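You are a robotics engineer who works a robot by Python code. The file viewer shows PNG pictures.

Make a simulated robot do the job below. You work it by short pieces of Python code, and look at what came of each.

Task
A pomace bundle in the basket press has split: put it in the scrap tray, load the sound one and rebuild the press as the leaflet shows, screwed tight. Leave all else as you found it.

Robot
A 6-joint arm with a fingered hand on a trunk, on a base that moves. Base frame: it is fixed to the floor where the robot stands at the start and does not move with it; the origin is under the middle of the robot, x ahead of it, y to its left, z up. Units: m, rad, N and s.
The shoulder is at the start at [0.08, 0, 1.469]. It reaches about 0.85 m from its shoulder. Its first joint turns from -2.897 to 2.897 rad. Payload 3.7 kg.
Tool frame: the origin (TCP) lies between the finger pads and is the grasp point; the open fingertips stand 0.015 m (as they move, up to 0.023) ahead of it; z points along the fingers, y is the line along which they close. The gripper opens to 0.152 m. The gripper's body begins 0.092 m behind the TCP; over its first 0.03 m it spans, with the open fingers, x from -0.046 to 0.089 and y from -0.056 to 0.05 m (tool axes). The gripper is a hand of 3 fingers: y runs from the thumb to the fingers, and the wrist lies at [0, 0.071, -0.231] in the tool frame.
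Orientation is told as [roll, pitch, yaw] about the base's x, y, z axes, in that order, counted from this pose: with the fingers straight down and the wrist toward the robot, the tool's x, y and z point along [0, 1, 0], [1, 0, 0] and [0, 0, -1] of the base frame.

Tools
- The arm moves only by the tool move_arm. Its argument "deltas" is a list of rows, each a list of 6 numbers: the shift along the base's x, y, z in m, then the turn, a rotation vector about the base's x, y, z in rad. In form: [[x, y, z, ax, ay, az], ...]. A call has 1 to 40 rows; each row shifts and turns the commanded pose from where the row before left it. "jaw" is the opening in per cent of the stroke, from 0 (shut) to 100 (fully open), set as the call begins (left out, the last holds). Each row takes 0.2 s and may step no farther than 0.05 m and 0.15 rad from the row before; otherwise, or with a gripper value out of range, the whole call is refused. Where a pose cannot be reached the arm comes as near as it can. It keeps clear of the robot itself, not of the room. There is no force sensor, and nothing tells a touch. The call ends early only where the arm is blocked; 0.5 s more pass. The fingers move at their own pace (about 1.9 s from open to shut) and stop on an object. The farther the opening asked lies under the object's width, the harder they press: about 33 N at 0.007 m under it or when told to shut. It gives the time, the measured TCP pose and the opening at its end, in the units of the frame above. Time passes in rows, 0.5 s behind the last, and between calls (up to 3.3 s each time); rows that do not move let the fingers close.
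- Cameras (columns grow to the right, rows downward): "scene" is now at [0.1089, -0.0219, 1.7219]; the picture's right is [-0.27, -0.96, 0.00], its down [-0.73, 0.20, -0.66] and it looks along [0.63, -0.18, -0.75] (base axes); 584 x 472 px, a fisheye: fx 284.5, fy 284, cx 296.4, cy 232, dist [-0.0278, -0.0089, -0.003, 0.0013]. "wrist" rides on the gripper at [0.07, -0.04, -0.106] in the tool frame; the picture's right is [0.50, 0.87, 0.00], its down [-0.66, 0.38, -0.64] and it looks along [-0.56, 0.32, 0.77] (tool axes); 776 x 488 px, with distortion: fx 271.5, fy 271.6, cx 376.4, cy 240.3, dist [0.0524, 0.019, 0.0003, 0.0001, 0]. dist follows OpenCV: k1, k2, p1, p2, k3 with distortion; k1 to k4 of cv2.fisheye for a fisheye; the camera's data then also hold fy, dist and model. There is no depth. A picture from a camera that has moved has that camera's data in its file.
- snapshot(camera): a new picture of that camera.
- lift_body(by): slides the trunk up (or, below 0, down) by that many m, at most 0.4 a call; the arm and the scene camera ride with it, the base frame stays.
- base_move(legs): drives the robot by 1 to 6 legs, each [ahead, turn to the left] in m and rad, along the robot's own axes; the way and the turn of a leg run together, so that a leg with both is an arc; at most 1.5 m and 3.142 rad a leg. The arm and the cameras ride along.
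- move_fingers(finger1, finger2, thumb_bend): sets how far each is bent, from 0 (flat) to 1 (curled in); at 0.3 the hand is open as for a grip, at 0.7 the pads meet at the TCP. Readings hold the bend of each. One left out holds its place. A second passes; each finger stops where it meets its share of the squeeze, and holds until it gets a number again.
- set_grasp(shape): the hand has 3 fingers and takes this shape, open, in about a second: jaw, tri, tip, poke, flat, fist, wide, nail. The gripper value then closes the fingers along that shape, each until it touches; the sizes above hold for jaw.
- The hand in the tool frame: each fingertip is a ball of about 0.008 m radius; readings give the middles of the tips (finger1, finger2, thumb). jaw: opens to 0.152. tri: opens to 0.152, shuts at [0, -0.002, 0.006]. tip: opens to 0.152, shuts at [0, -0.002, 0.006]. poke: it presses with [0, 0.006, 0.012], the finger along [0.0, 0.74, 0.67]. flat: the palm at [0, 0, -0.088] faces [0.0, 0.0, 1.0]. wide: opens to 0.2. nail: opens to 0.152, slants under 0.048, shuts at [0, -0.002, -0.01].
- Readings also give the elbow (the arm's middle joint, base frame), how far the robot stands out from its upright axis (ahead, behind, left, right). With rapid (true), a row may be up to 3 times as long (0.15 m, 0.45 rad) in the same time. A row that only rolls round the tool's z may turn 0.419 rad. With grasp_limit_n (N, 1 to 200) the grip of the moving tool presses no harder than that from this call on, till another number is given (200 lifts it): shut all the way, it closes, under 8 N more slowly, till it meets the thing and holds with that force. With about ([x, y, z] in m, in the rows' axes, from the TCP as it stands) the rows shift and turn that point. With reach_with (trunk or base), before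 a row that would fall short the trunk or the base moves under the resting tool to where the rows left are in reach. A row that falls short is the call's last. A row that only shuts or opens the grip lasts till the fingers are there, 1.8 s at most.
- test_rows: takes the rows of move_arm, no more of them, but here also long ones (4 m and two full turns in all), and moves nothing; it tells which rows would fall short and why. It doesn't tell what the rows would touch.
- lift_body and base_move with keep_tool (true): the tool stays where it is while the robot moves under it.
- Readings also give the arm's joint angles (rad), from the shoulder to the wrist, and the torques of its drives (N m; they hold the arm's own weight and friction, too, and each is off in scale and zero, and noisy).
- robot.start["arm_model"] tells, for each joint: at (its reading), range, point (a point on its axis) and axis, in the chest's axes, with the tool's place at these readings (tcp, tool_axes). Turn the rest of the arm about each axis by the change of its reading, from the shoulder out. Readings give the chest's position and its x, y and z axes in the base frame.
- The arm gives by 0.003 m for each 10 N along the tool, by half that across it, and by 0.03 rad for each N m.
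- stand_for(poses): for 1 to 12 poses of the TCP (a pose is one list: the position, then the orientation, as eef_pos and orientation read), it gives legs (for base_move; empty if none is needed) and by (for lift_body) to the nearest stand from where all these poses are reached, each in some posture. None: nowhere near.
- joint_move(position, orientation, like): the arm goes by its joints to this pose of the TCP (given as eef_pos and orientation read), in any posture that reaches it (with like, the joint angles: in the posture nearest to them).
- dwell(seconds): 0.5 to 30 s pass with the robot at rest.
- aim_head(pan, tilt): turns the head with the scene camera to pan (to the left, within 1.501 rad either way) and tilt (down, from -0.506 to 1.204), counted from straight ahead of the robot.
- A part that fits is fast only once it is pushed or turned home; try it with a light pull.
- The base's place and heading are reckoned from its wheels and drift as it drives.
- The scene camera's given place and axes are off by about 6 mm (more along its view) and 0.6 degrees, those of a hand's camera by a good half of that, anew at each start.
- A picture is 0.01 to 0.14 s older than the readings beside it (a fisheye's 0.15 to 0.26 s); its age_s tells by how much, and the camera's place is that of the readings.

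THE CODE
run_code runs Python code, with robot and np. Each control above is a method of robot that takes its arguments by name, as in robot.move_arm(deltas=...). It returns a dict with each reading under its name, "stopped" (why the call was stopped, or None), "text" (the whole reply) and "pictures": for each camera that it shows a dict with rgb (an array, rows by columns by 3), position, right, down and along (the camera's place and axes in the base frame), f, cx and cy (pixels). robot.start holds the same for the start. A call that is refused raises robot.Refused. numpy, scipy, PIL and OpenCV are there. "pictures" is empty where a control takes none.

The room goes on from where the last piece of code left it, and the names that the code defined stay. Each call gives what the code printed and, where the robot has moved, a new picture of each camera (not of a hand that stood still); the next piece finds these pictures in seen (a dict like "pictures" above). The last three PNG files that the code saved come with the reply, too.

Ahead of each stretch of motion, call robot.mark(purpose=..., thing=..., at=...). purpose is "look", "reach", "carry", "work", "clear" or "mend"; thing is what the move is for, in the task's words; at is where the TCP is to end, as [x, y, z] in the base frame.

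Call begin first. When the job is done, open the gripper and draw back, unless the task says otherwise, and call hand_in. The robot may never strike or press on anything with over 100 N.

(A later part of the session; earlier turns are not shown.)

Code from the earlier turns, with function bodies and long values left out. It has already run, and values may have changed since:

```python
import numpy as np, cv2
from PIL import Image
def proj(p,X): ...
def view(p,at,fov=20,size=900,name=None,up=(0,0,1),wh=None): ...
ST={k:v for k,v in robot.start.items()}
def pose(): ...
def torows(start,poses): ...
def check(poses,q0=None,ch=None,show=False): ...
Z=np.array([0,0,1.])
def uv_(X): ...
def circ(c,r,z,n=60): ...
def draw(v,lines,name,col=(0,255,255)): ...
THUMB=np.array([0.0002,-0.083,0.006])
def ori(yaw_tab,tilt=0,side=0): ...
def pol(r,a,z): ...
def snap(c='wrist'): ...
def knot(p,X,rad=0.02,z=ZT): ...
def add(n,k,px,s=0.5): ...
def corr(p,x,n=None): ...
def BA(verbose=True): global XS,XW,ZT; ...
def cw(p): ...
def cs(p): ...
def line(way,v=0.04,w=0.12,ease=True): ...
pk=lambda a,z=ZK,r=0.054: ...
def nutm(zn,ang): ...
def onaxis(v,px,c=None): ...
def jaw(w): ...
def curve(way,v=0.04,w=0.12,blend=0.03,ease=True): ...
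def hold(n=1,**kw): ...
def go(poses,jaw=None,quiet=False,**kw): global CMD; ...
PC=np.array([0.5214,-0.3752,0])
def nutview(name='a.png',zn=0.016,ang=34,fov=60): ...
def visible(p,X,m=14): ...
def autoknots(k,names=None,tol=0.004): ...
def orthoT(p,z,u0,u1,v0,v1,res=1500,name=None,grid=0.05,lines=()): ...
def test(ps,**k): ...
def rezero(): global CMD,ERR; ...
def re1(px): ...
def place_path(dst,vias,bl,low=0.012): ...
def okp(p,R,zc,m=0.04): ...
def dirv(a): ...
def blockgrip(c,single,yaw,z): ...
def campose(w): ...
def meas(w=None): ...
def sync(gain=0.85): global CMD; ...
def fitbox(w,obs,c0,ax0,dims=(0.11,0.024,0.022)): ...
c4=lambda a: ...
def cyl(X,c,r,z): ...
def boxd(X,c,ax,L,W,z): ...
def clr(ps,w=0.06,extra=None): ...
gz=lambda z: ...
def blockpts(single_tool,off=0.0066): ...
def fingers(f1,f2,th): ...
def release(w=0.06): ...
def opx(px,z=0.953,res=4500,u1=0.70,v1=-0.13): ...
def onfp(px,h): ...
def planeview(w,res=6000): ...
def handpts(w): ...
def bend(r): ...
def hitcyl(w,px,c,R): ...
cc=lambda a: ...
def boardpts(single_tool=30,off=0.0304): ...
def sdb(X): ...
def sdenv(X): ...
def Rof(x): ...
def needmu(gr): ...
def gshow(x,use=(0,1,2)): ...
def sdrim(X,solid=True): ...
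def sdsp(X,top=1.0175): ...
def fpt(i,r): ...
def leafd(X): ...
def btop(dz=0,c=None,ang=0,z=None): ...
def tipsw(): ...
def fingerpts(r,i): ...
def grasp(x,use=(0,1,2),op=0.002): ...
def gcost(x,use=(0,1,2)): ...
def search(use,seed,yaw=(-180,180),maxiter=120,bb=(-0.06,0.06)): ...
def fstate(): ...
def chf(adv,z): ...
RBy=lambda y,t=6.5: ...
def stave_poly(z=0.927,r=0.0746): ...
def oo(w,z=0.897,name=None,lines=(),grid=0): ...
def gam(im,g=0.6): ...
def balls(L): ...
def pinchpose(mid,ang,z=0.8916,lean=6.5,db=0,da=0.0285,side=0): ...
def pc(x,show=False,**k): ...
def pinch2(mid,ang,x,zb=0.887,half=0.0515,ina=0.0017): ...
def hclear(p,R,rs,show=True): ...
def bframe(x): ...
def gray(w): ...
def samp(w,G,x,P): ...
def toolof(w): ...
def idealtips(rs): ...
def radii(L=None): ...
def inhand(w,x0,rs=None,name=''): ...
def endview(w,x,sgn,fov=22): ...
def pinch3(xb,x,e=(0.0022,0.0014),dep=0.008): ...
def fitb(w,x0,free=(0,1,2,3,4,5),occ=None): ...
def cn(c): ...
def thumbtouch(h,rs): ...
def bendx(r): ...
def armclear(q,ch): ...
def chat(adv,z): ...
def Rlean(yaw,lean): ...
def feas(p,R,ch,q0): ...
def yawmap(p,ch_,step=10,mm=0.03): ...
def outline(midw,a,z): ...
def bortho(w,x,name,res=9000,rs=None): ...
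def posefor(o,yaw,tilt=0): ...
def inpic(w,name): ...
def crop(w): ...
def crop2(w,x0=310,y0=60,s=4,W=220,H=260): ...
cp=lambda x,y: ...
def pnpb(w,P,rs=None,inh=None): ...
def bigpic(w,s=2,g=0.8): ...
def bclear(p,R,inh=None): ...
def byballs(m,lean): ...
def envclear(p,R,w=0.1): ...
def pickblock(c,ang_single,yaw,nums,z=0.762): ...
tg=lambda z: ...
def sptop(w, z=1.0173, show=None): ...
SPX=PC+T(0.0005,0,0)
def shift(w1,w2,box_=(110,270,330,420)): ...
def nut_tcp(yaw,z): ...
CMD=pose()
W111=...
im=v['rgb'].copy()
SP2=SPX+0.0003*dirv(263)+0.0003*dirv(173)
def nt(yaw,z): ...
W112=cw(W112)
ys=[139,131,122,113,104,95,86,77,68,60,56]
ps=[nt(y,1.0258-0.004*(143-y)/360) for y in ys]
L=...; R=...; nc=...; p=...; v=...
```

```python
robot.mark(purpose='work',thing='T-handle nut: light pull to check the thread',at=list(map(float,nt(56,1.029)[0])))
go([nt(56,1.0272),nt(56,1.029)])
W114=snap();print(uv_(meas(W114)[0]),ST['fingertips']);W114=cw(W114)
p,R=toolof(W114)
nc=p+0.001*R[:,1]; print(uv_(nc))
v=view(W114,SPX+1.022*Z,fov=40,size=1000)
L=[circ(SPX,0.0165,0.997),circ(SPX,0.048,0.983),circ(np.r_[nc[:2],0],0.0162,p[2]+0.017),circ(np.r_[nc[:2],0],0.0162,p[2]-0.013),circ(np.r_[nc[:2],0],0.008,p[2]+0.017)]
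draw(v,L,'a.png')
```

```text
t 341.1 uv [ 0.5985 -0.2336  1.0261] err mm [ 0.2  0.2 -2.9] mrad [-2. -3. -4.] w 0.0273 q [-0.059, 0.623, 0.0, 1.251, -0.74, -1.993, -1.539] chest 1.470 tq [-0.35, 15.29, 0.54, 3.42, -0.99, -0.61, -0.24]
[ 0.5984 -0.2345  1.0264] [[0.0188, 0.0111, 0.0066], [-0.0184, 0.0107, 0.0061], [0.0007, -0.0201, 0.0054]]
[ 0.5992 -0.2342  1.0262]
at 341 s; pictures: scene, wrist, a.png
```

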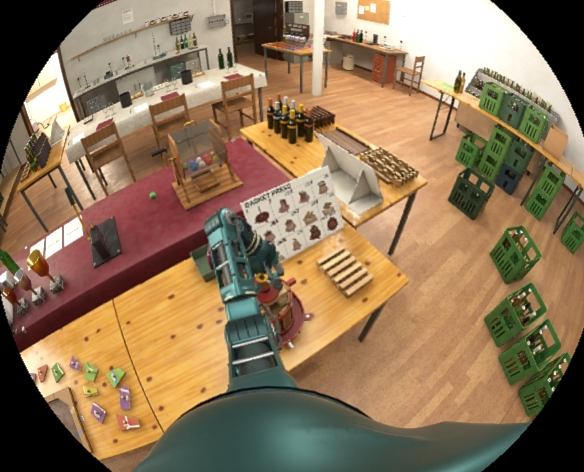

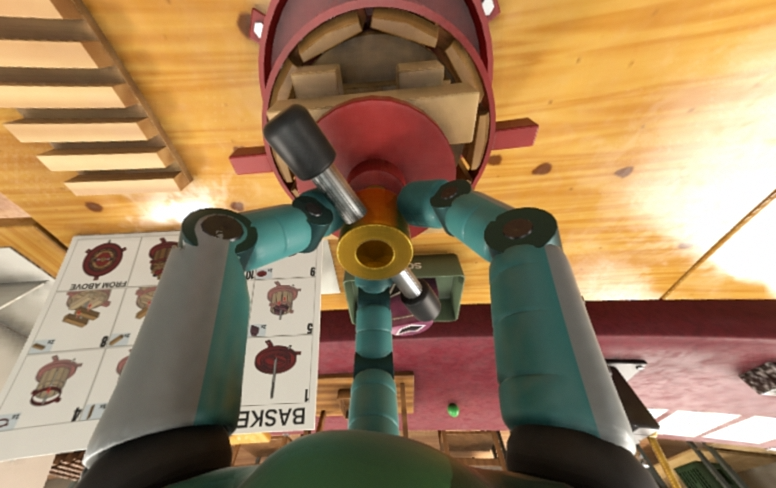

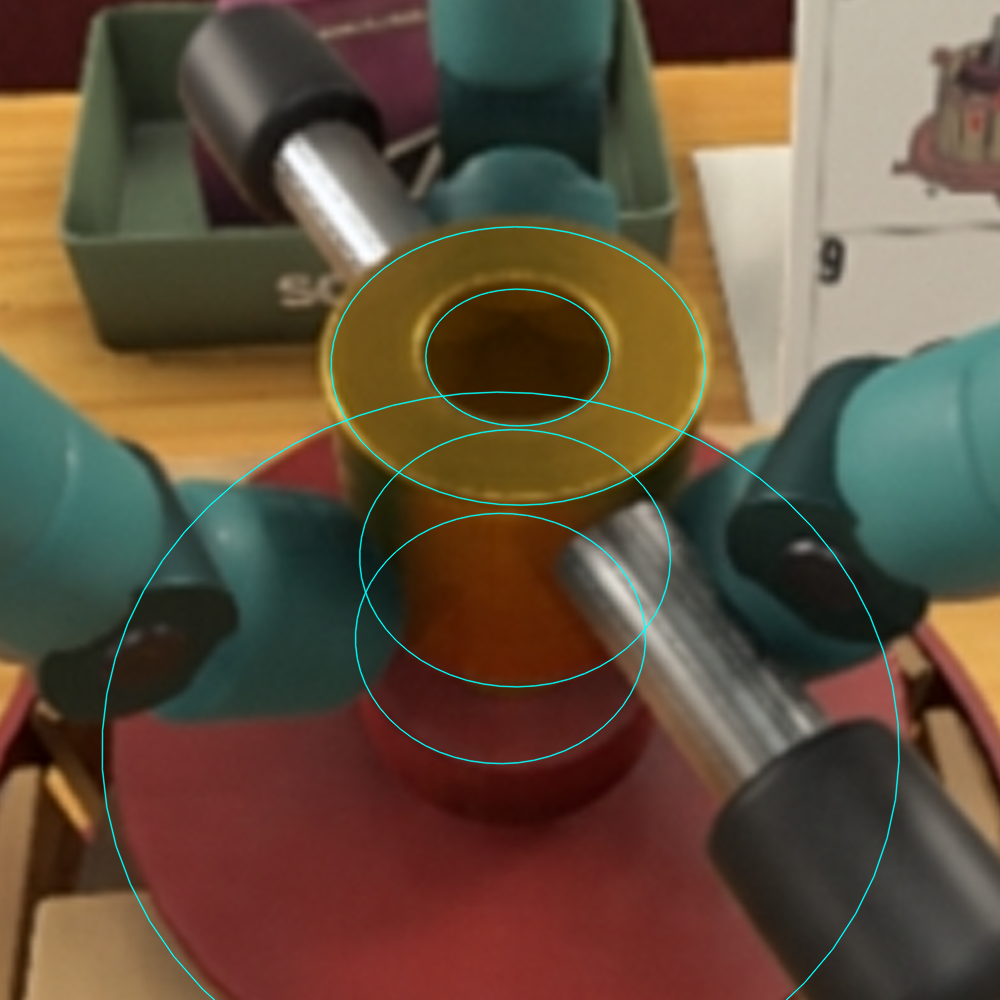

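```python
A0=225.
def rise(a): return max(0.0,0.0155-0.004*(A0-a)/360)
def pkk(a,yaw=120,r=0.054,z=None):
    R=ori(yaw); return (pol(r,a,1.008+rise(a) if z is None else z)+(SP2-PC)-R@THUMB,R)
ps1=[pkk(236,59,0.077,1.021),pkk(235,65,0.066,1.0225),pkk(231,72,0.057),pkk(222,79),pkk(209,86),pkk(193,93),pkk(175,100),pkk(156,106),pkk(136,111),pkk(116,115),pkk(96,118),pkk(76,120)]
ps1+=[pkk(a) for a in np.arange(56,-445,-20)]+[pkk(-454)]
print(len(ps1)); 
st=nt(56,1.026)
rows=np.array(torows(st,ps1)); print(np.linalg.norm(rows[:,:3],axis=1).max(),np.linalg.norm(rows[:,3:],axis=1).max())
print(check(ps1,show=True)); test(ps1); clr(ps1,0.152)
```

```text
39
0.020999725285982745 0.12217304763960314
[ 0.523 -0.368  1.027] [ 0.  0. 44.] [-0.08  0.61  0.    1.28 -0.74 -1.98 -1.58] 0.0 elbow [ 0.35 -0.19  1.21]
[ 0.524 -0.354  1.028] [ 0.  0. 50.] [-0.11  0.56  0.    1.36 -0.75 -1.96 -1.67] 0.0 elbow [ 0.34 -0.18  1.2 ]
[ 0.52 -0.34  1.03] [ 0.  0. 58.] [-0.14  0.51  0.    1.47 -0.76 -1.94 -1.77] 0.0 elbow [ 0.33 -0.16  1.19]
[ 0.51  -0.326  1.029] [ 0.  0. 64.] [-0.16  0.44  0.    1.59 -0.75 -1.91 -1.88] 0.0 elbow [ 0.31 -0.15  1.18]
[ 0.496 -0.31   1.029] [ 0.  0. 72.] [-0.17  0.36  0.    1.72 -0.74 -1.89 -1.99] 0.0 elbow [ 0.3  -0.14  1.16]
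[ 0.484 -0.293  1.029] [ 0.  0. 78.] [-0.2   0.29  0.    1.83 -0.72 -1.86 -2.08] 0.0 elbow [ 0.28 -0.13  1.15]
[ 0.477 -0.275  1.029] [ 0.  0. 86.] [-0.23  0.23  0.    1.92 -0.69 -1.83 -2.16] 0.0 elbow [ 0.26 -0.12  1.15]
[ 0.477 -0.259  1.029] [ 0.  0. 92.] [-0.27  0.2   0.    1.97 -0.67 -1.81 -2.22] 0.0 elbow [ 0.25 -0.11  1.14]
[ 0.484 -0.247  1.029] [ 0.  0. 96.] [-0.3   0.19  0.    1.98 -0.64 -1.78 -2.26] 0.0 elbow [ 0.25 -0.11  1.14]
[ 0.496 -0.241  1.028] [  0.   0. 100.] [-0.32  0.2   0.    1.96 -0.62 -1.75 -2.29] 0.0 elbow [ 0.26 -0.1   1.14]
[ 0.51  -0.241  1.028] [  0.   0. 104.] [-0.33  0.23  0.    1.91 -0.6  -1.72 -2.31] 0.0 elbow [ 0.26 -0.11  1.15]
[ 0.525 -0.248  1.028] [  0.   0. 105.] [-0.32  0.27  0.    1.86 -0.58 -1.68 -2.33] 0.0 elbow [ 0.28 -0.11  1.15]
[ 0.54  -0.26   1.028] [  0.   0. 105.] [-0.3   0.31  0.    1.79 -0.57 -1.65 -2.33] 0.0 elbow [ 0.29 -0.12  1.16]
[ 0.55  -0.276  1.027] [  0.   0. 105.] [-0.27  0.35  0.    1.72 -0.56 -1.62 -2.34] 0.0 elbow [ 0.3  -0.13  1.16]
[ 0.553 -0.294  1.027] [  0.   0. 105.] [-0.23  0.38  0.    1.68 -0.54 -1.59 -2.36] 0.0 elbow [ 0.3  -0.13  1.17]
[ 0.551 -0.313  1.027] [  0.   0. 105.] [-0.18  0.39  0.    1.66 -0.52 -1.56 -2.39] 0.0 elbow [ 0.31 -0.14  1.17]
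[ 0.542 -0.329  1.027] [  0.   0. 105.] [-0.14  0.39  0.    1.66 -0.5  -1.54 -2.43] 0.0 elbow [ 0.3  -0.15  1.17]
[ 0.528 -0.342  1.027] [  0.   0. 105.] [-0.1   0.37  0.    1.69 -0.47 -1.53 -2.46] 0.0 elbow [ 0.29 -0.15  1.16]
[ 0.51  -0.348  1.026] [  0.   0. 105.] [-0.06  0.34  0.    1.74 -0.45 -1.53 -2.5 ] 0.0 elbow [ 0.28 -0.15  1.16]
[ 0.492 -0.349  1.026] [  0.   0. 105.] [-0.03  0.3   0.    1.81 -0.44 -1.54 -2.53] 0.0 elbow [ 0.27 -0.15  1.15]
[ 0.474 -0.343  1.026] [  0.   0. 105.] [-0.02  0.25  0.    1.88 -0.43 -1.56 -2.55] 0.0 elbow [ 0.25 -0.14  1.15]
[ 0.459 -0.331  1.026] [  0.   0. 105.] [-0.02  0.2   0.    1.95 -0.44 -1.58 -2.56] 0.0 elbow [ 0.24 -0.13  1.14]
[ 0.449 -0.315  1.025] [  0.   0. 105.] [-0.05  0.15  0.    2.01 -0.45 -1.61 -2.55] 0.0 elbow [ 0.23 -0.12  1.14]
[ 0.446 -0.297  1.025] [  0.   0. 105.] [-0.09  0.12  0.    2.06 -0.47 -1.63 -2.52] 0.0 elbow [ 0.22 -0.11  1.14]
[ 0.448 -0.278  1.025] [  0.   0. 105.] [-0.15  0.1   0.    2.08 -0.5  -1.66 -2.48] 0.0 elbow [ 0.22 -0.11  1.13]
[ 0.457 -0.262  1.025] [  0.   0. 105.] [-0.21  0.11  0.    2.07 -0.53 -1.68 -2.44] 0.0 elbow [ 0.22 -0.1   1.13]
[ 0.471 -0.249  1.025] [  0.   0. 105.] [-0.26  0.13  0.    2.04 -0.56 -1.7  -2.39] 0.0 elbow [ 0.23 -0.1   1.14]
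[ 0.489 -0.243  1.024] [  0.   0. 105.] [-0.3   0.17  0.    1.99 -0.58 -1.7  -2.36] 0.0 elbow [ 0.24 -0.1   1.14]
[ 0.507 -0.242  1.024] [  0.   0. 105.] [-0.32  0.21  0.    1.92 -0.58 -1.69 -2.34] 0.0 elbow [ 0.26 -0.11  1.14]
[ 0.525 -0.248  1.024] [  0.   0. 105.] [-0.32  0.26  0.    1.85 -0.58 -1.67 -2.32] 0.0 elbow [ 0.27 -0.11  1.15]
[ 0.54  -0.26   1.024] [  0.   0. 105.] [-0.3   0.31  0.    1.78 -0.57 -1.64 -2.32] 0.0 elbow [ 0.29 -0.12  1.16]
[ 0.55  -0.276  1.023] [  0.   0. 105.] [-0.27  0.35  0.    1.71 -0.56 -1.61 -2.33] 0.0 elbow [ 0.3  -0.13  1.16]
[ 0.553 -0.294  1.023] [  0.   0. 105.] [-0.23  0.38  0.    1.67 -0.54 -1.57 -2.35] 0.0 elbow [ 0.3  -0.13  1.17]
[ 0.551 -0.313  1.023] [  0.   0. 105.] [-0.18  0.39  0.    1.65 -0.52 -1.55 -2.38] 0.0 elbow [ 0.3  -0.14  1.17]
[ 0.542 -0.329  1.023] [  0.   0. 105.] [-0.14  0.39  0.    1.65 -0.5  -1.53 -2.42] 0.0 elbow [ 0.3  -0.15  1.17]
[ 0.528 -0.342  1.023] [  0.   0. 105.] [-0.1   0.37  0.    1.68 -0.47 -1.52 -2.46] 0.0 elbow [ 0.29 -0.15  1.16]
[ 0.51  -0.348  1.022] [  0.   0. 105.] [-0.06  0.34  0.    1.73 -0.46 -1.52 -2.5 ] 0.0 elbow [ 0.28 -0.15  1.16]
[ 0.492 -0.349  1.022] [  0.   0. 105.] [-0.03  0.29  0.    1.8  -0.44 -1.53 -2.53] 0.0 elbow [ 0.27 -0.15  1.15]
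[ 0.482 -0.347  1.022] [  0.   0. 105.] [-0.02  0.27  0.    1.83 -0.44 -1.54 -2.54] 0.0 elbow [ 0.26 -0.14  1.15]
(array([-0.0231,  0.269 ,  0.    ,  1.8328, -0.4359, -1.5394, -2.5391]), np.float64(1.494447611214708e-08), np.float64(0.02632337954810482))
39 rows; every row is in reach | q end [-0.02  0.27  0.    1.83 -0.44 -1.54 -2.54] ikerr 0.0000 margin 0.026
 spindle [63 52 44 41 40 40 39 39 39 38 39 39 39 40 40 41 41 41 40 40 40 40 40 39 39 38 38 38 38 39 39 40 40 40 40 40 40 40 40]
   stack [29 30 31 30 30 30 30 30 30 29 29 29 29 28 28 28 28 28 27 27 27 27 26 26 26 26 26 25 25 25 25 24 24 24 24 24 23 23 23]
  basket [86 87 89 88 88 88 88 88 88 87 87 87 87 86 86 86 86 86 85 85 85 85 84 84 84 84 84 83 83 83 83 82 82 82 82 82 81 81 81]
  bundle [99 99 99 99 99 99 99 99 99 99 99 99 99 99 99 99 99 99 99 99 99 99 99 99 99 99 99 99 99 99 99 99 99 99 99 99 99 99 99]
at 341 s; pictures: scene, wrist
```

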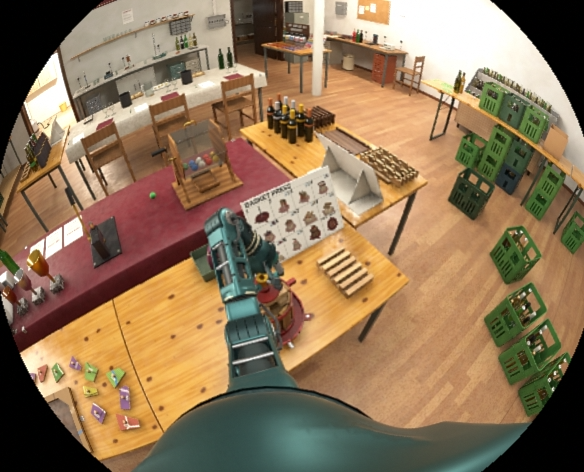

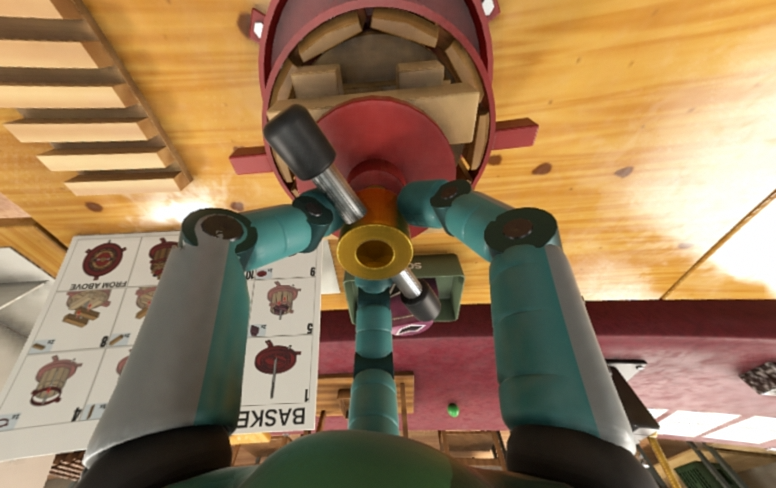

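```python
robot.mark(purpose='work',thing='T-handle nut: crank it down',at=list(map(float,ps1[-1][0])))
go([nt(56,1.0262)],jaw=100,grasp_limit_n=200)
print(radii())
if ST['grip_width']<0.14:
    release(0.152)
print(radii())
if ST['grip_width']>0.14:
    go(ps1)
    W115=cw(snap())
    v=view(W115,SPX+1.02*Z,fov=70,size=900)
    draw(v,nutm(rise(-454),-454-19),'a.png')
```

```text
t 341.8 uv [ 0.5975 -0.2328  1.0256] err mm [-0.5  1.2 -0.6] mrad [-4. -5. -1.] w 0.0305 q [-0.059, 0.623, 0.0, 1.248, -0.738, -1.988, -1.538] chest 1.470 tq [-0.37, 13.2, 0.59, 2.96, -0.55, -0.13, -0.11]
[0.0243 0.0251 0.0223]
t 343.4 open 0.1495 [0.0844 0.0842 0.0838] 1
[0.0844 0.0842 0.0838]
t 351.6 uv [ 0.5525 -0.2144  1.0229] err mm [-1.2  0.8  0.9] mrad [ 4. -5.  2.] w 0.1516 q [-0.017, 0.272, 0.0, 1.836, -0.426, -1.543, -2.545] chest 1.470 tq [-0.49, 9.8, 0.57, 3.06, -0.58, 0.3, 0.03]
at 352 s; pictures: scene, wrist, a.png
```

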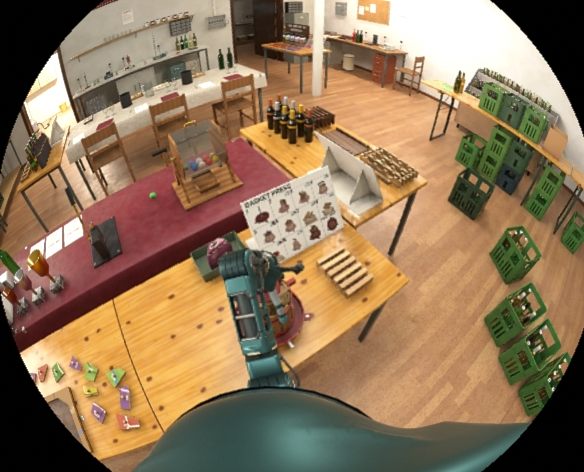

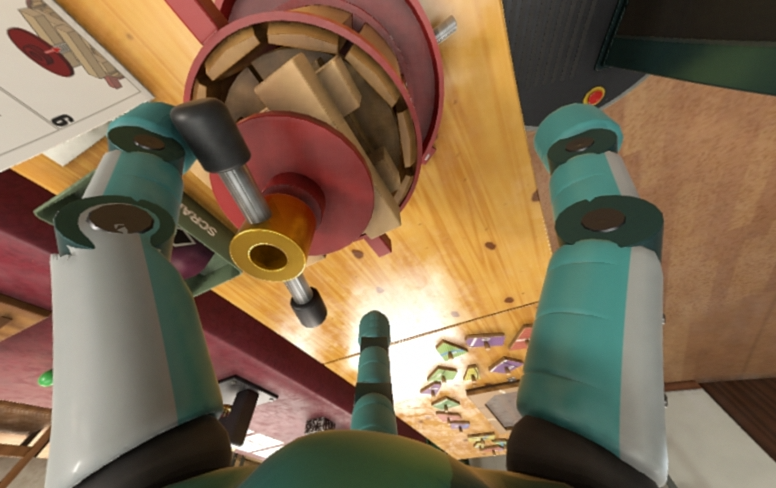

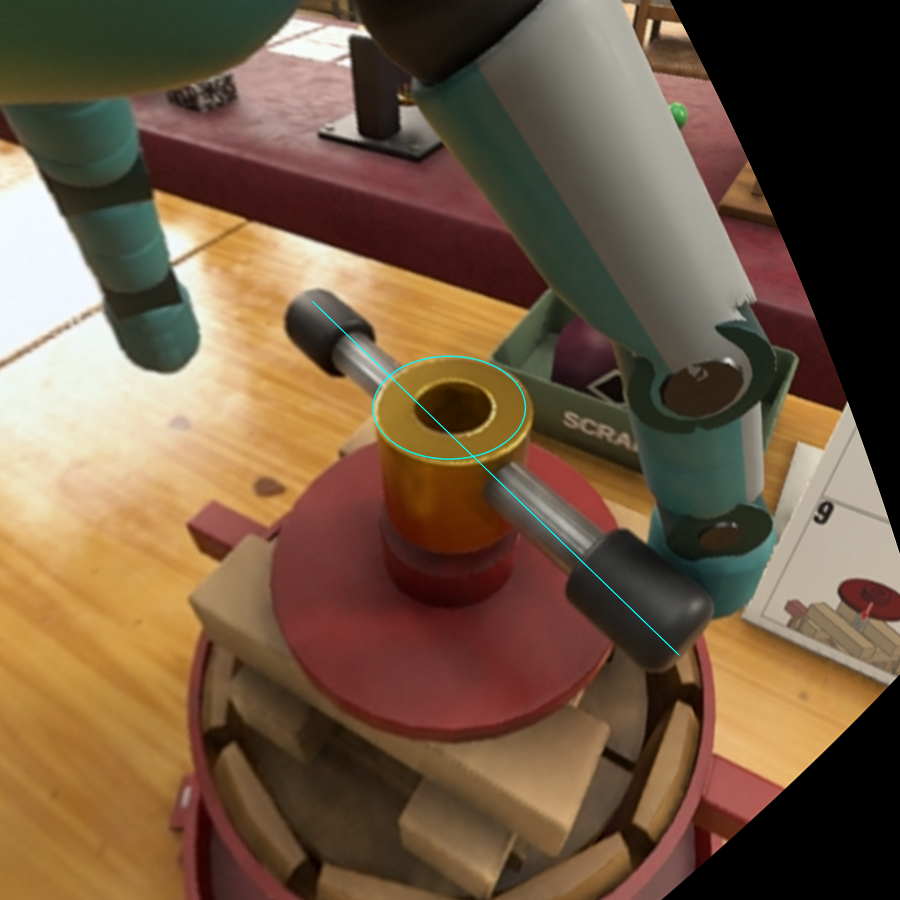

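```python
v=view(W115,SPX+1.005*Z,fov=24,size=1000)
v['rgb']=gam(v['rgb'],0.7)
zn=rise(-454)
c=SP2+0.0007*dirv(330)
draw(v,[circ(c,0.0166,1.027+zn),circ(c,0.0166,0.997+zn)],'a.png')
Image.fromarray(v['rgb']).save('b.png')
print(zn, uv_(W115['position']))
for z in (1.005,0.997,0.983):
    d=c-W115['position'];d[2]=0;d/=np.linalg.norm(d)
    print(z,proj(v,c-0.0166*d+z*Z))
```

```text
0.007955555555555556 [ 0.5113 -0.2851  1.1271]
1.005 [508.8063 702.3188]
0.997 [508.4574 772.4103]
0.983 [507.9091 882.5726]
at 352 s; pictures: a.png, b.png
```

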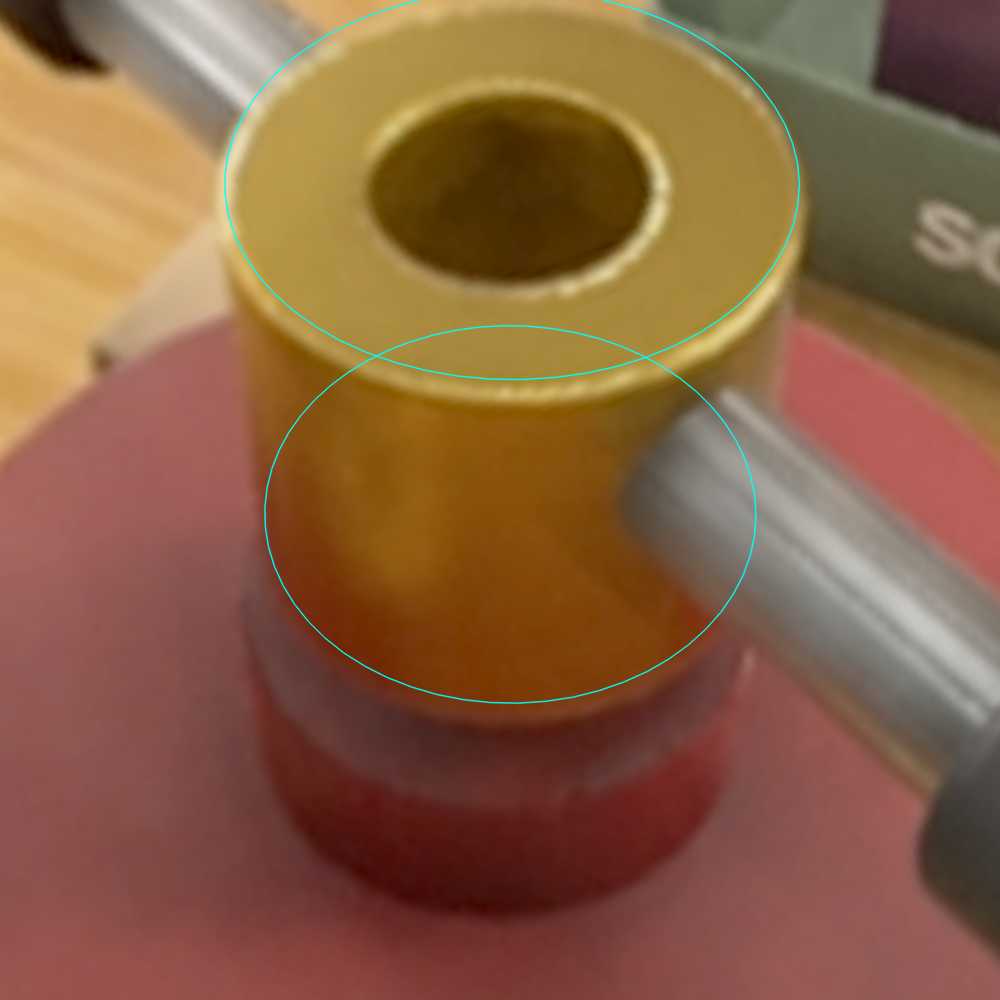

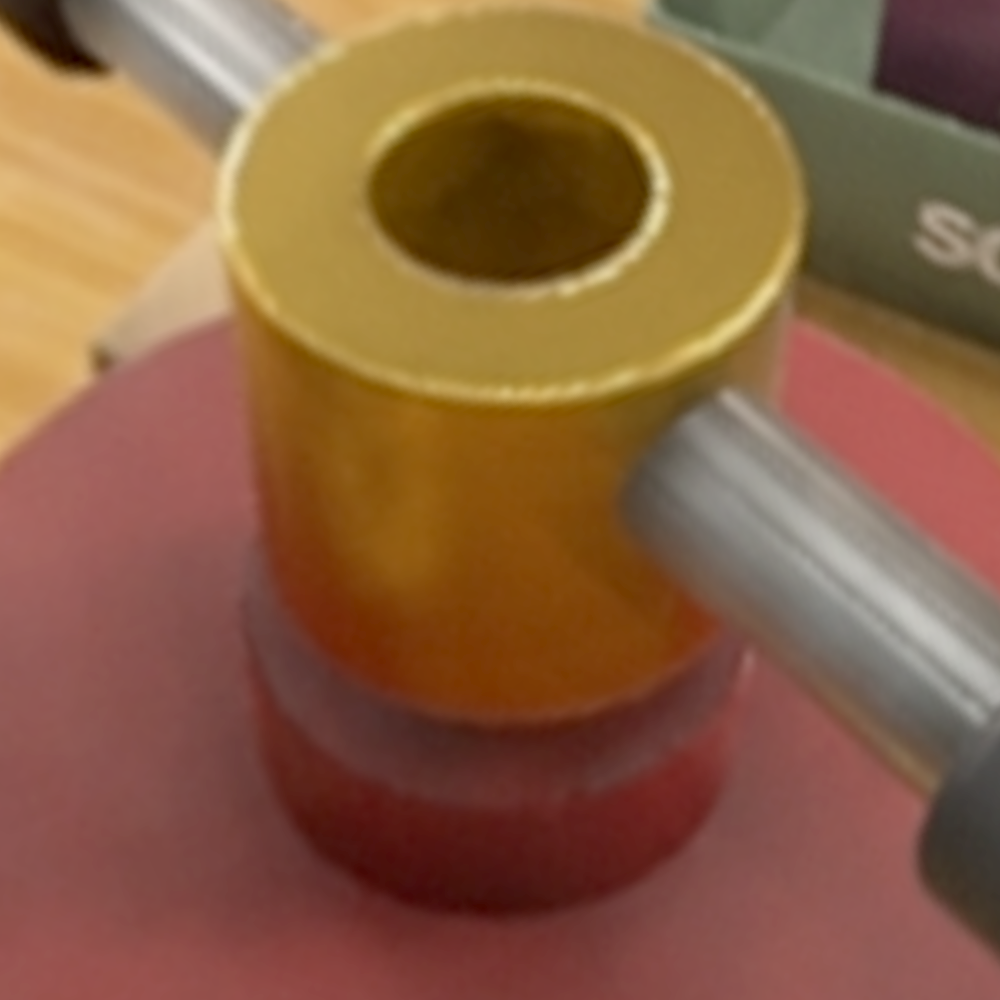

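```python
angs=[-464]+list(np.arange(-484,-935,-20))+[-936,-944]
angs=[-464]+list(np.arange(-484,-945,-20))+[-954]
ps=[pkk(a) for a in angs]
robot.mark(purpose='work',thing='T-handle nut: crank it down',at=list(map(float,ps[-1][0])))
if test(ps):
    go(ps)
    W116=cw(snap())
    v=view(W116,SPX+1.02*Z,fov=60,size=900)
    draw(v,nutm(rise(-954),-954-19),'a.png')
    v=view(W116,SPX+1.005*Z,fov=24,size=1000,name='b.png')
    for z in (1.0,0.997,0.983):
        d=c-W116['position'];d[2]=0;d/=np.linalg.norm(d)
        print(z,proj(v,c-0.0166*d+z*Z))
```

```text
26 rows; every row is in reach | q end [-0.28  0.14  0.    2.   -0.56 -1.67 -2.37] ikerr 0.0000 margin 0.320
t 357.3 uv [ 0.5256 -0.1155  1.018 ] err mm [0.2 1.8 1.6] mrad [ 3. -2. -1.] w 0.1521 q [-0.279, 0.141, 0.0, 2.004, -0.56, -1.682, -2.365] chest 1.470 tq [-0.85, 8.91, 0.4, 3.44, -0.35, 0.41, -0.04]
1.0 [505.9173 714.3859]
0.997 [505.8427 743.0947]
0.983 [505.5182 868.0323]
at 357 s; pictures: scene, wrist, a.png, b.png
```

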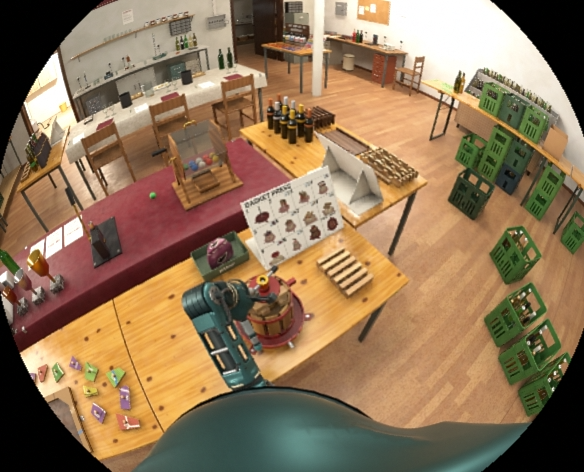

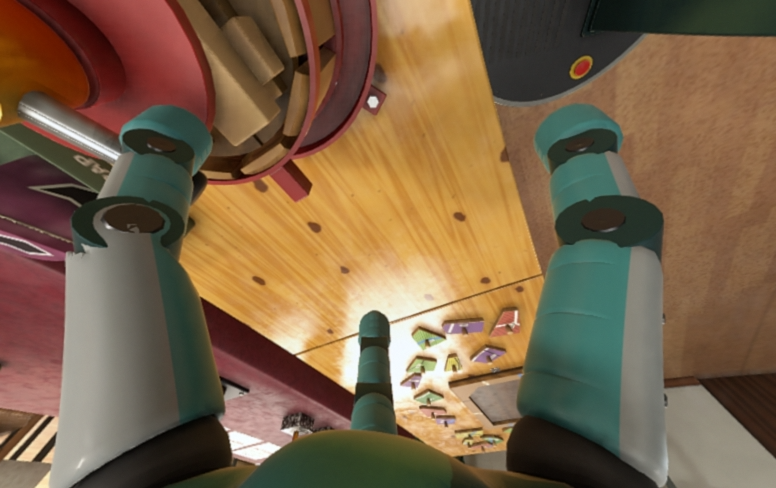

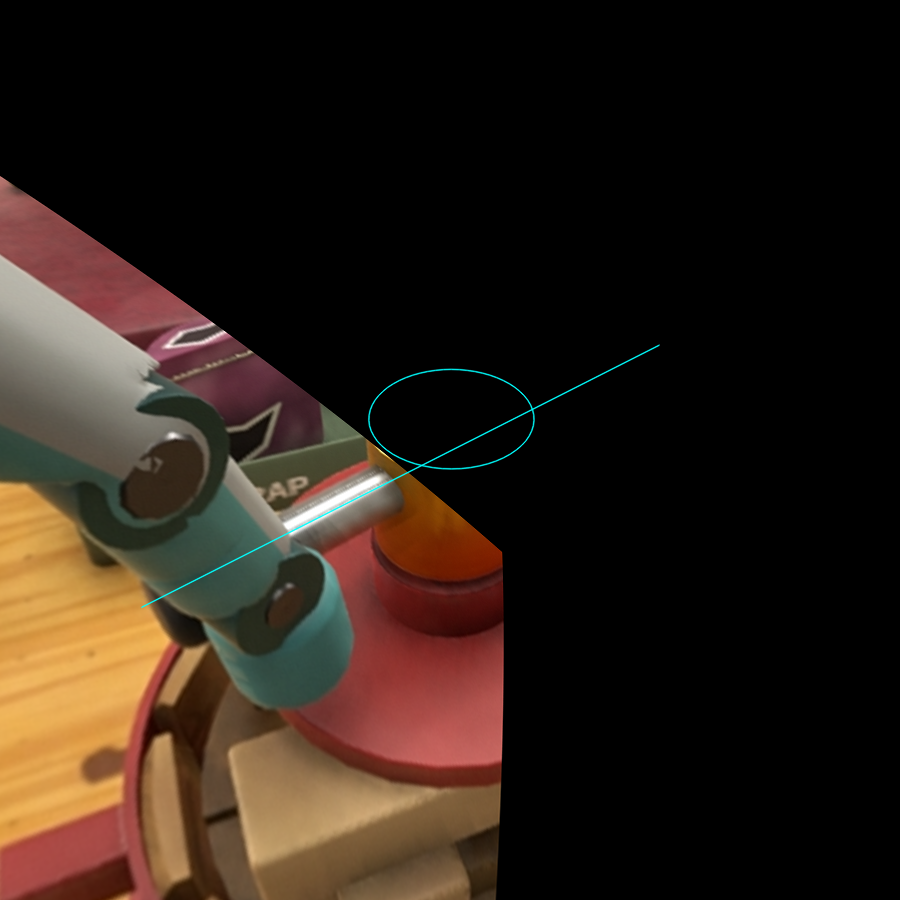

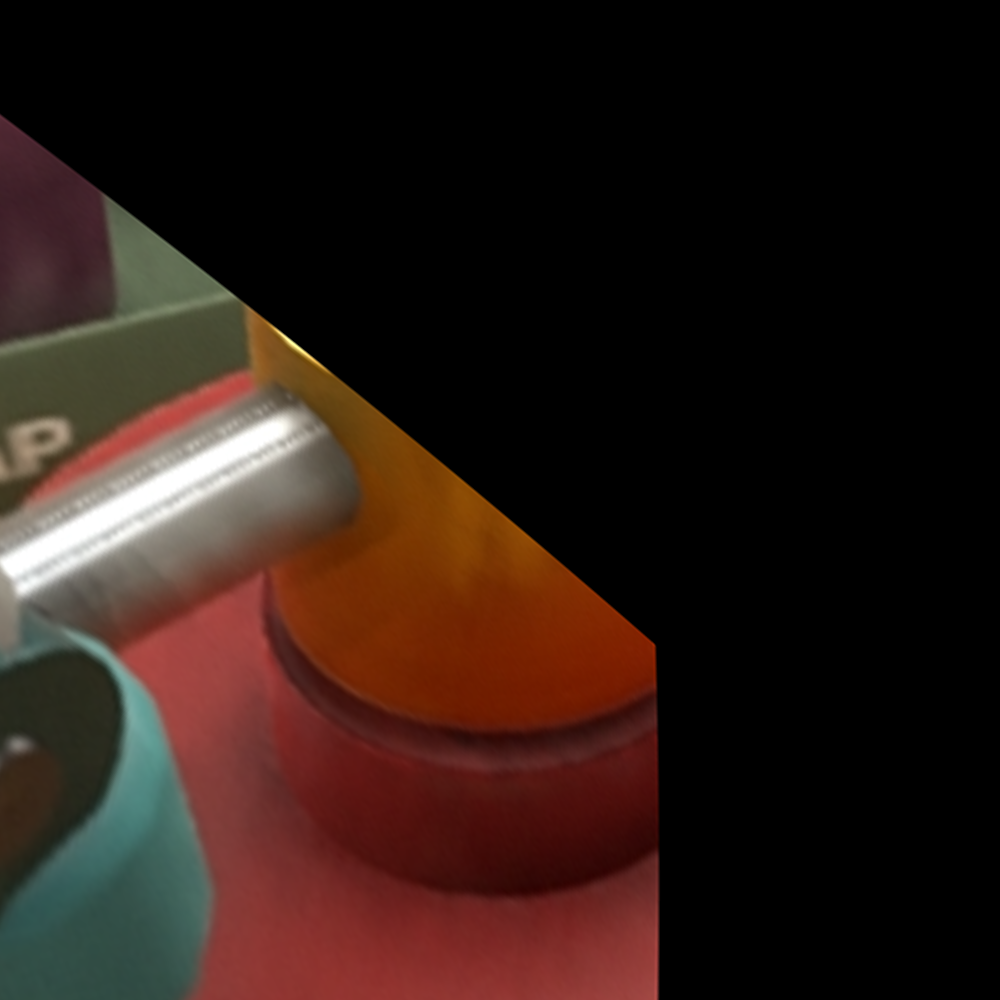

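```python
def lagr():
    p,R=pose(); th=np.array(ST['fingertips'][2]); X=p+R@th; Xc=CMD[0]+CMD[1]@THUMB
    d=uv_(X)-uv_(SP2); a=np.degrees(np.arctan2(d[1],d[0])); t=dirv(a-90)
    Xr=p+R@THUMB
    print('thumb ang %.1f r %.4f z %.4f | lag total %.1f mm (arm %.1f) tip'%(a%360,np.hypot(d[0],d[1]),X[2],(Xc-X)@t*1e3,(Xc-Xr)@t*1e3),th,'bend',ST['bend'])
    return (Xc-X)@t
lagr()
angs=[-964,-984,-1004,-1024,-1044,-1064,-1080,-1088]
ps=[pkk(a) for a in angs]
robot.mark(purpose='work',thing='T-handle nut: screw it tight',at=list(map(float,pkk(-1151)[0])))
go(ps);lagr()
W117=cw(snap())
v=view(W117,SPX+1.02*Z,fov=60,size=900)
draw(v,nutm(rise(-1088),-1088-19),'a.png')
v=view(W117,SPX+1.005*Z,fov=24,size=1000,name='b.png')
```

```text
thumb ang 124.8 r 0.0542 z 1.0103 | lag total -1.1 mm (arm -0.7) tip [-0.0003 -0.0844  0.0075] bend [0.3, 0.3, 0.3]
t 359.1 uv [ 0.6128 -0.1679  1.0158] err mm [1.8 0.1 0.9] mrad [ 5. -5.  3.] w 0.1512 q [-0.169, 0.389, 0.0, 1.621, -0.504, -1.52, -2.381] chest 1.470 tq [0.11, 12.07, 0.51, 3.66, -0.86, 0.54, -0.01]
thumb ang 350.8 r 0.0570 z 1.0099 | lag total -1.2 mm (arm 1.0) tip [ 0.0006 -0.0855  0.0056] bend [0.3, 0.3, 0.3]
at 359 s; pictures: scene, wrist, a.png, b.png
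```

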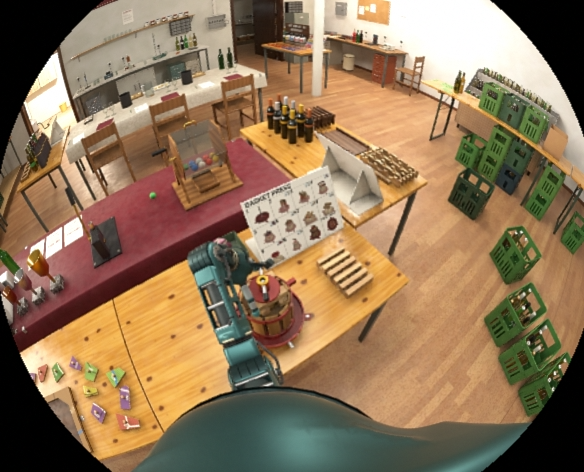

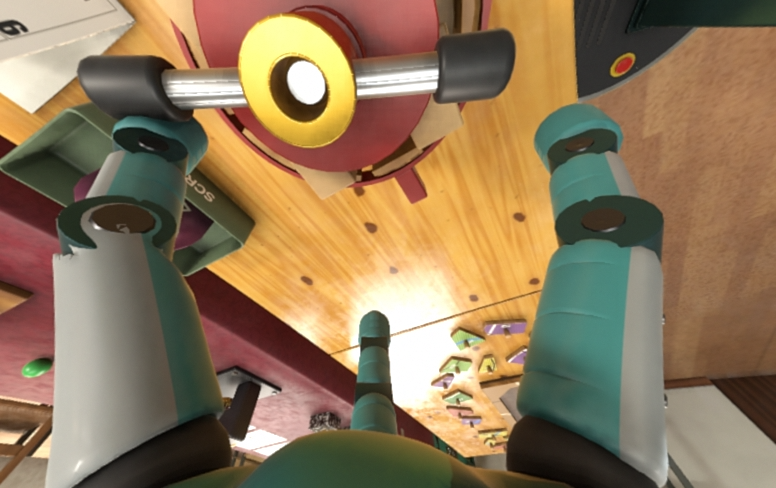

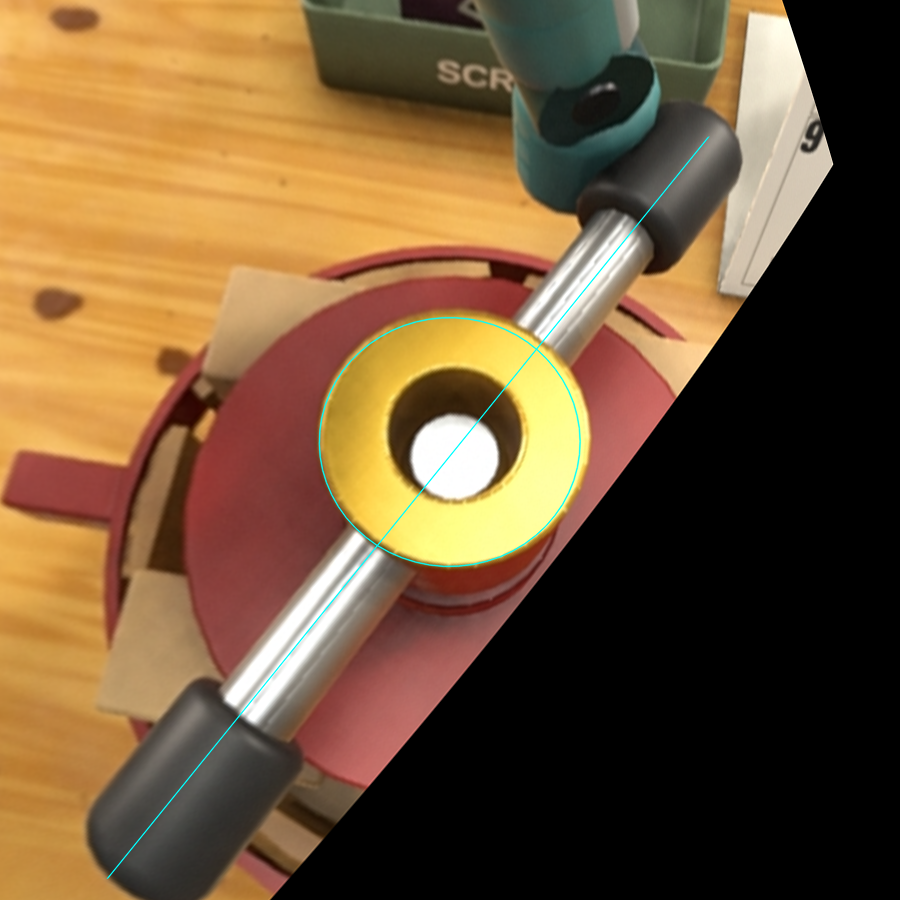

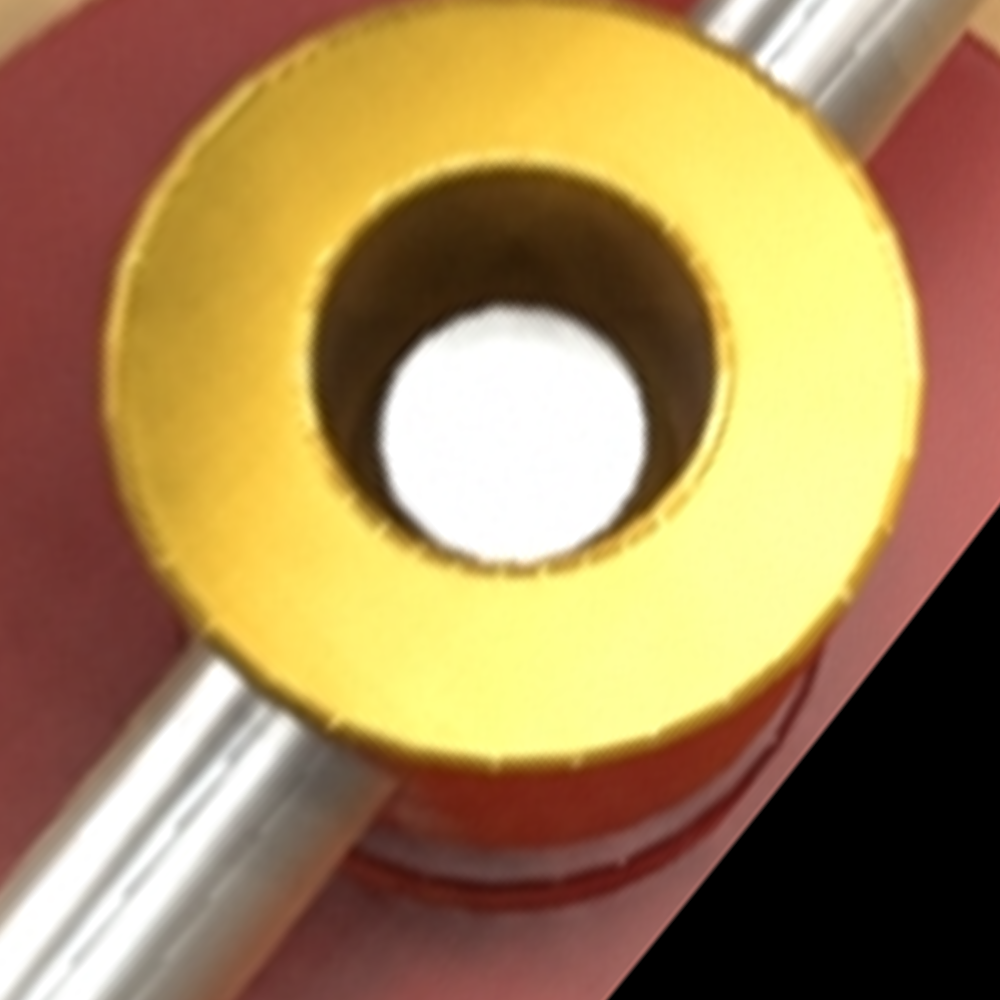

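```python
def lag2():
    p,R=pose(); Xc=CMD[0]+CMD[1]@THUMB; Xr=p+R@THUMB
    d=uv_(Xr)-uv_(SP2); a=np.degrees(np.arctan2(d[1],d[0])); return (Xc-Xr)@dirv(a-90)
ACUR=-1088
for a in (-1106,-1122,-1136,-1148,-1158,-1168):
    go([pkk((a+ACUR)/2),pkk(a)]); ACUR=a; lagr()
    if lag2()>0.003: break
print(ACUR)
W118=cw(snap())
v=view(W118,SPX+1.02*Z,fov=70,size=900)
draw(v,nutm(rise(ACUR),ACUR-19),'a.png')
v=view(W118,SPX+1.005*Z,fov=24,size=1000,name='b.png')
```

```text
t 360.0 uv [ 0.6066 -0.1834  1.0165] err mm [0.8 1.1 1.8] mrad [ 4. -5.  3.] w 0.1515 q [-0.129, 0.384, 0.0, 1.63, -0.485, -1.503, -2.414] chest 1.470 tq [0.19, 11.82, 0.48, 3.6, -0.9, 0.46, 0.0]
thumb ang 335.4 r 0.0550 z 1.0103 | lag total 1.3 mm (arm 1.6) tip [-0.0001 -0.0839  0.006 ] bend [0.3, 0.3, 0.3]
t 360.9 uv [ 0.5982 -0.1969  1.0134] err mm [ 0.5  0.1 -1.1] mrad [ 2. -4.  2.] w 0.1519 q [-0.094, 0.368, 0.0, 1.651, -0.469, -1.492, -2.445] chest 1.470 tq [0.19, 11.61, 0.48, 3.27, -0.8, 0.35, -0.01]
thumb ang 317.6 r 0.0561 z 1.0071 | lag total -0.4 mm (arm 0.6) tip [ 0.0006 -0.0851  0.0062] bend [0.3, 0.3, 0.3]
t 361.8 uv [ 0.5891 -0.2053  1.0153] err mm [1.4 0.1 0.9] mrad [ 6. -3.  4.] w 0.1507 q [-0.068, 0.346, 0.0, 1.686, -0.454, -1.492, -2.473] chest 1.470 tq [0.7, 11.02, 0.52, 3.69, -0.83, 0.28, -0.07]
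thumb ang 305.4 r 0.0558 z 1.0098 | lag total 1.3 mm (arm 1.6) tip [ 0.0004 -0.0844  0.0051] bend [0.3, 0.3, 0.31]
t 362.5 uv [ 0.5787 -0.2093  1.0147] err mm [1.3 1.5 0.5] mrad [ 4. -4.  5.] w 0.152 q [-0.049, 0.323, 0.0, 1.724, -0.443, -1.497, -2.498] chest 1.469 tq [1.63, 9.84, 0.46, 3.35, -0.99, 0.01, -0.09]
thumb ang 293.9 r 0.0558 z 1.0079 | lag total 1.8 mm (arm 2.0) tip [ 0.0007 -0.0861  0.0065] bend [0.3, 0.3, 0.3]
t 363.3 uv [ 0.571  -0.2114  1.0151] err mm [2.7 1.8 1. ] mrad [ 6. -3. 13.] w 0.1516 q [-0.037, 0.302, 0.0, 1.758, -0.433, -1.503, -2.515] chest 1.470 tq [2.02, 9.14, 0.48, 3.25, -1.42, -0.47, -0.15]
thumb ang 287.0 r 0.0549 z 1.0097 | lag total 4.7 mm (arm 3.9) tip [ 0.0001 -0.0862  0.005 ] bend [0.3, 0.3, 0.3]
-1158
at 363 s; pictures: scene, wrist, a.png, b.png
```

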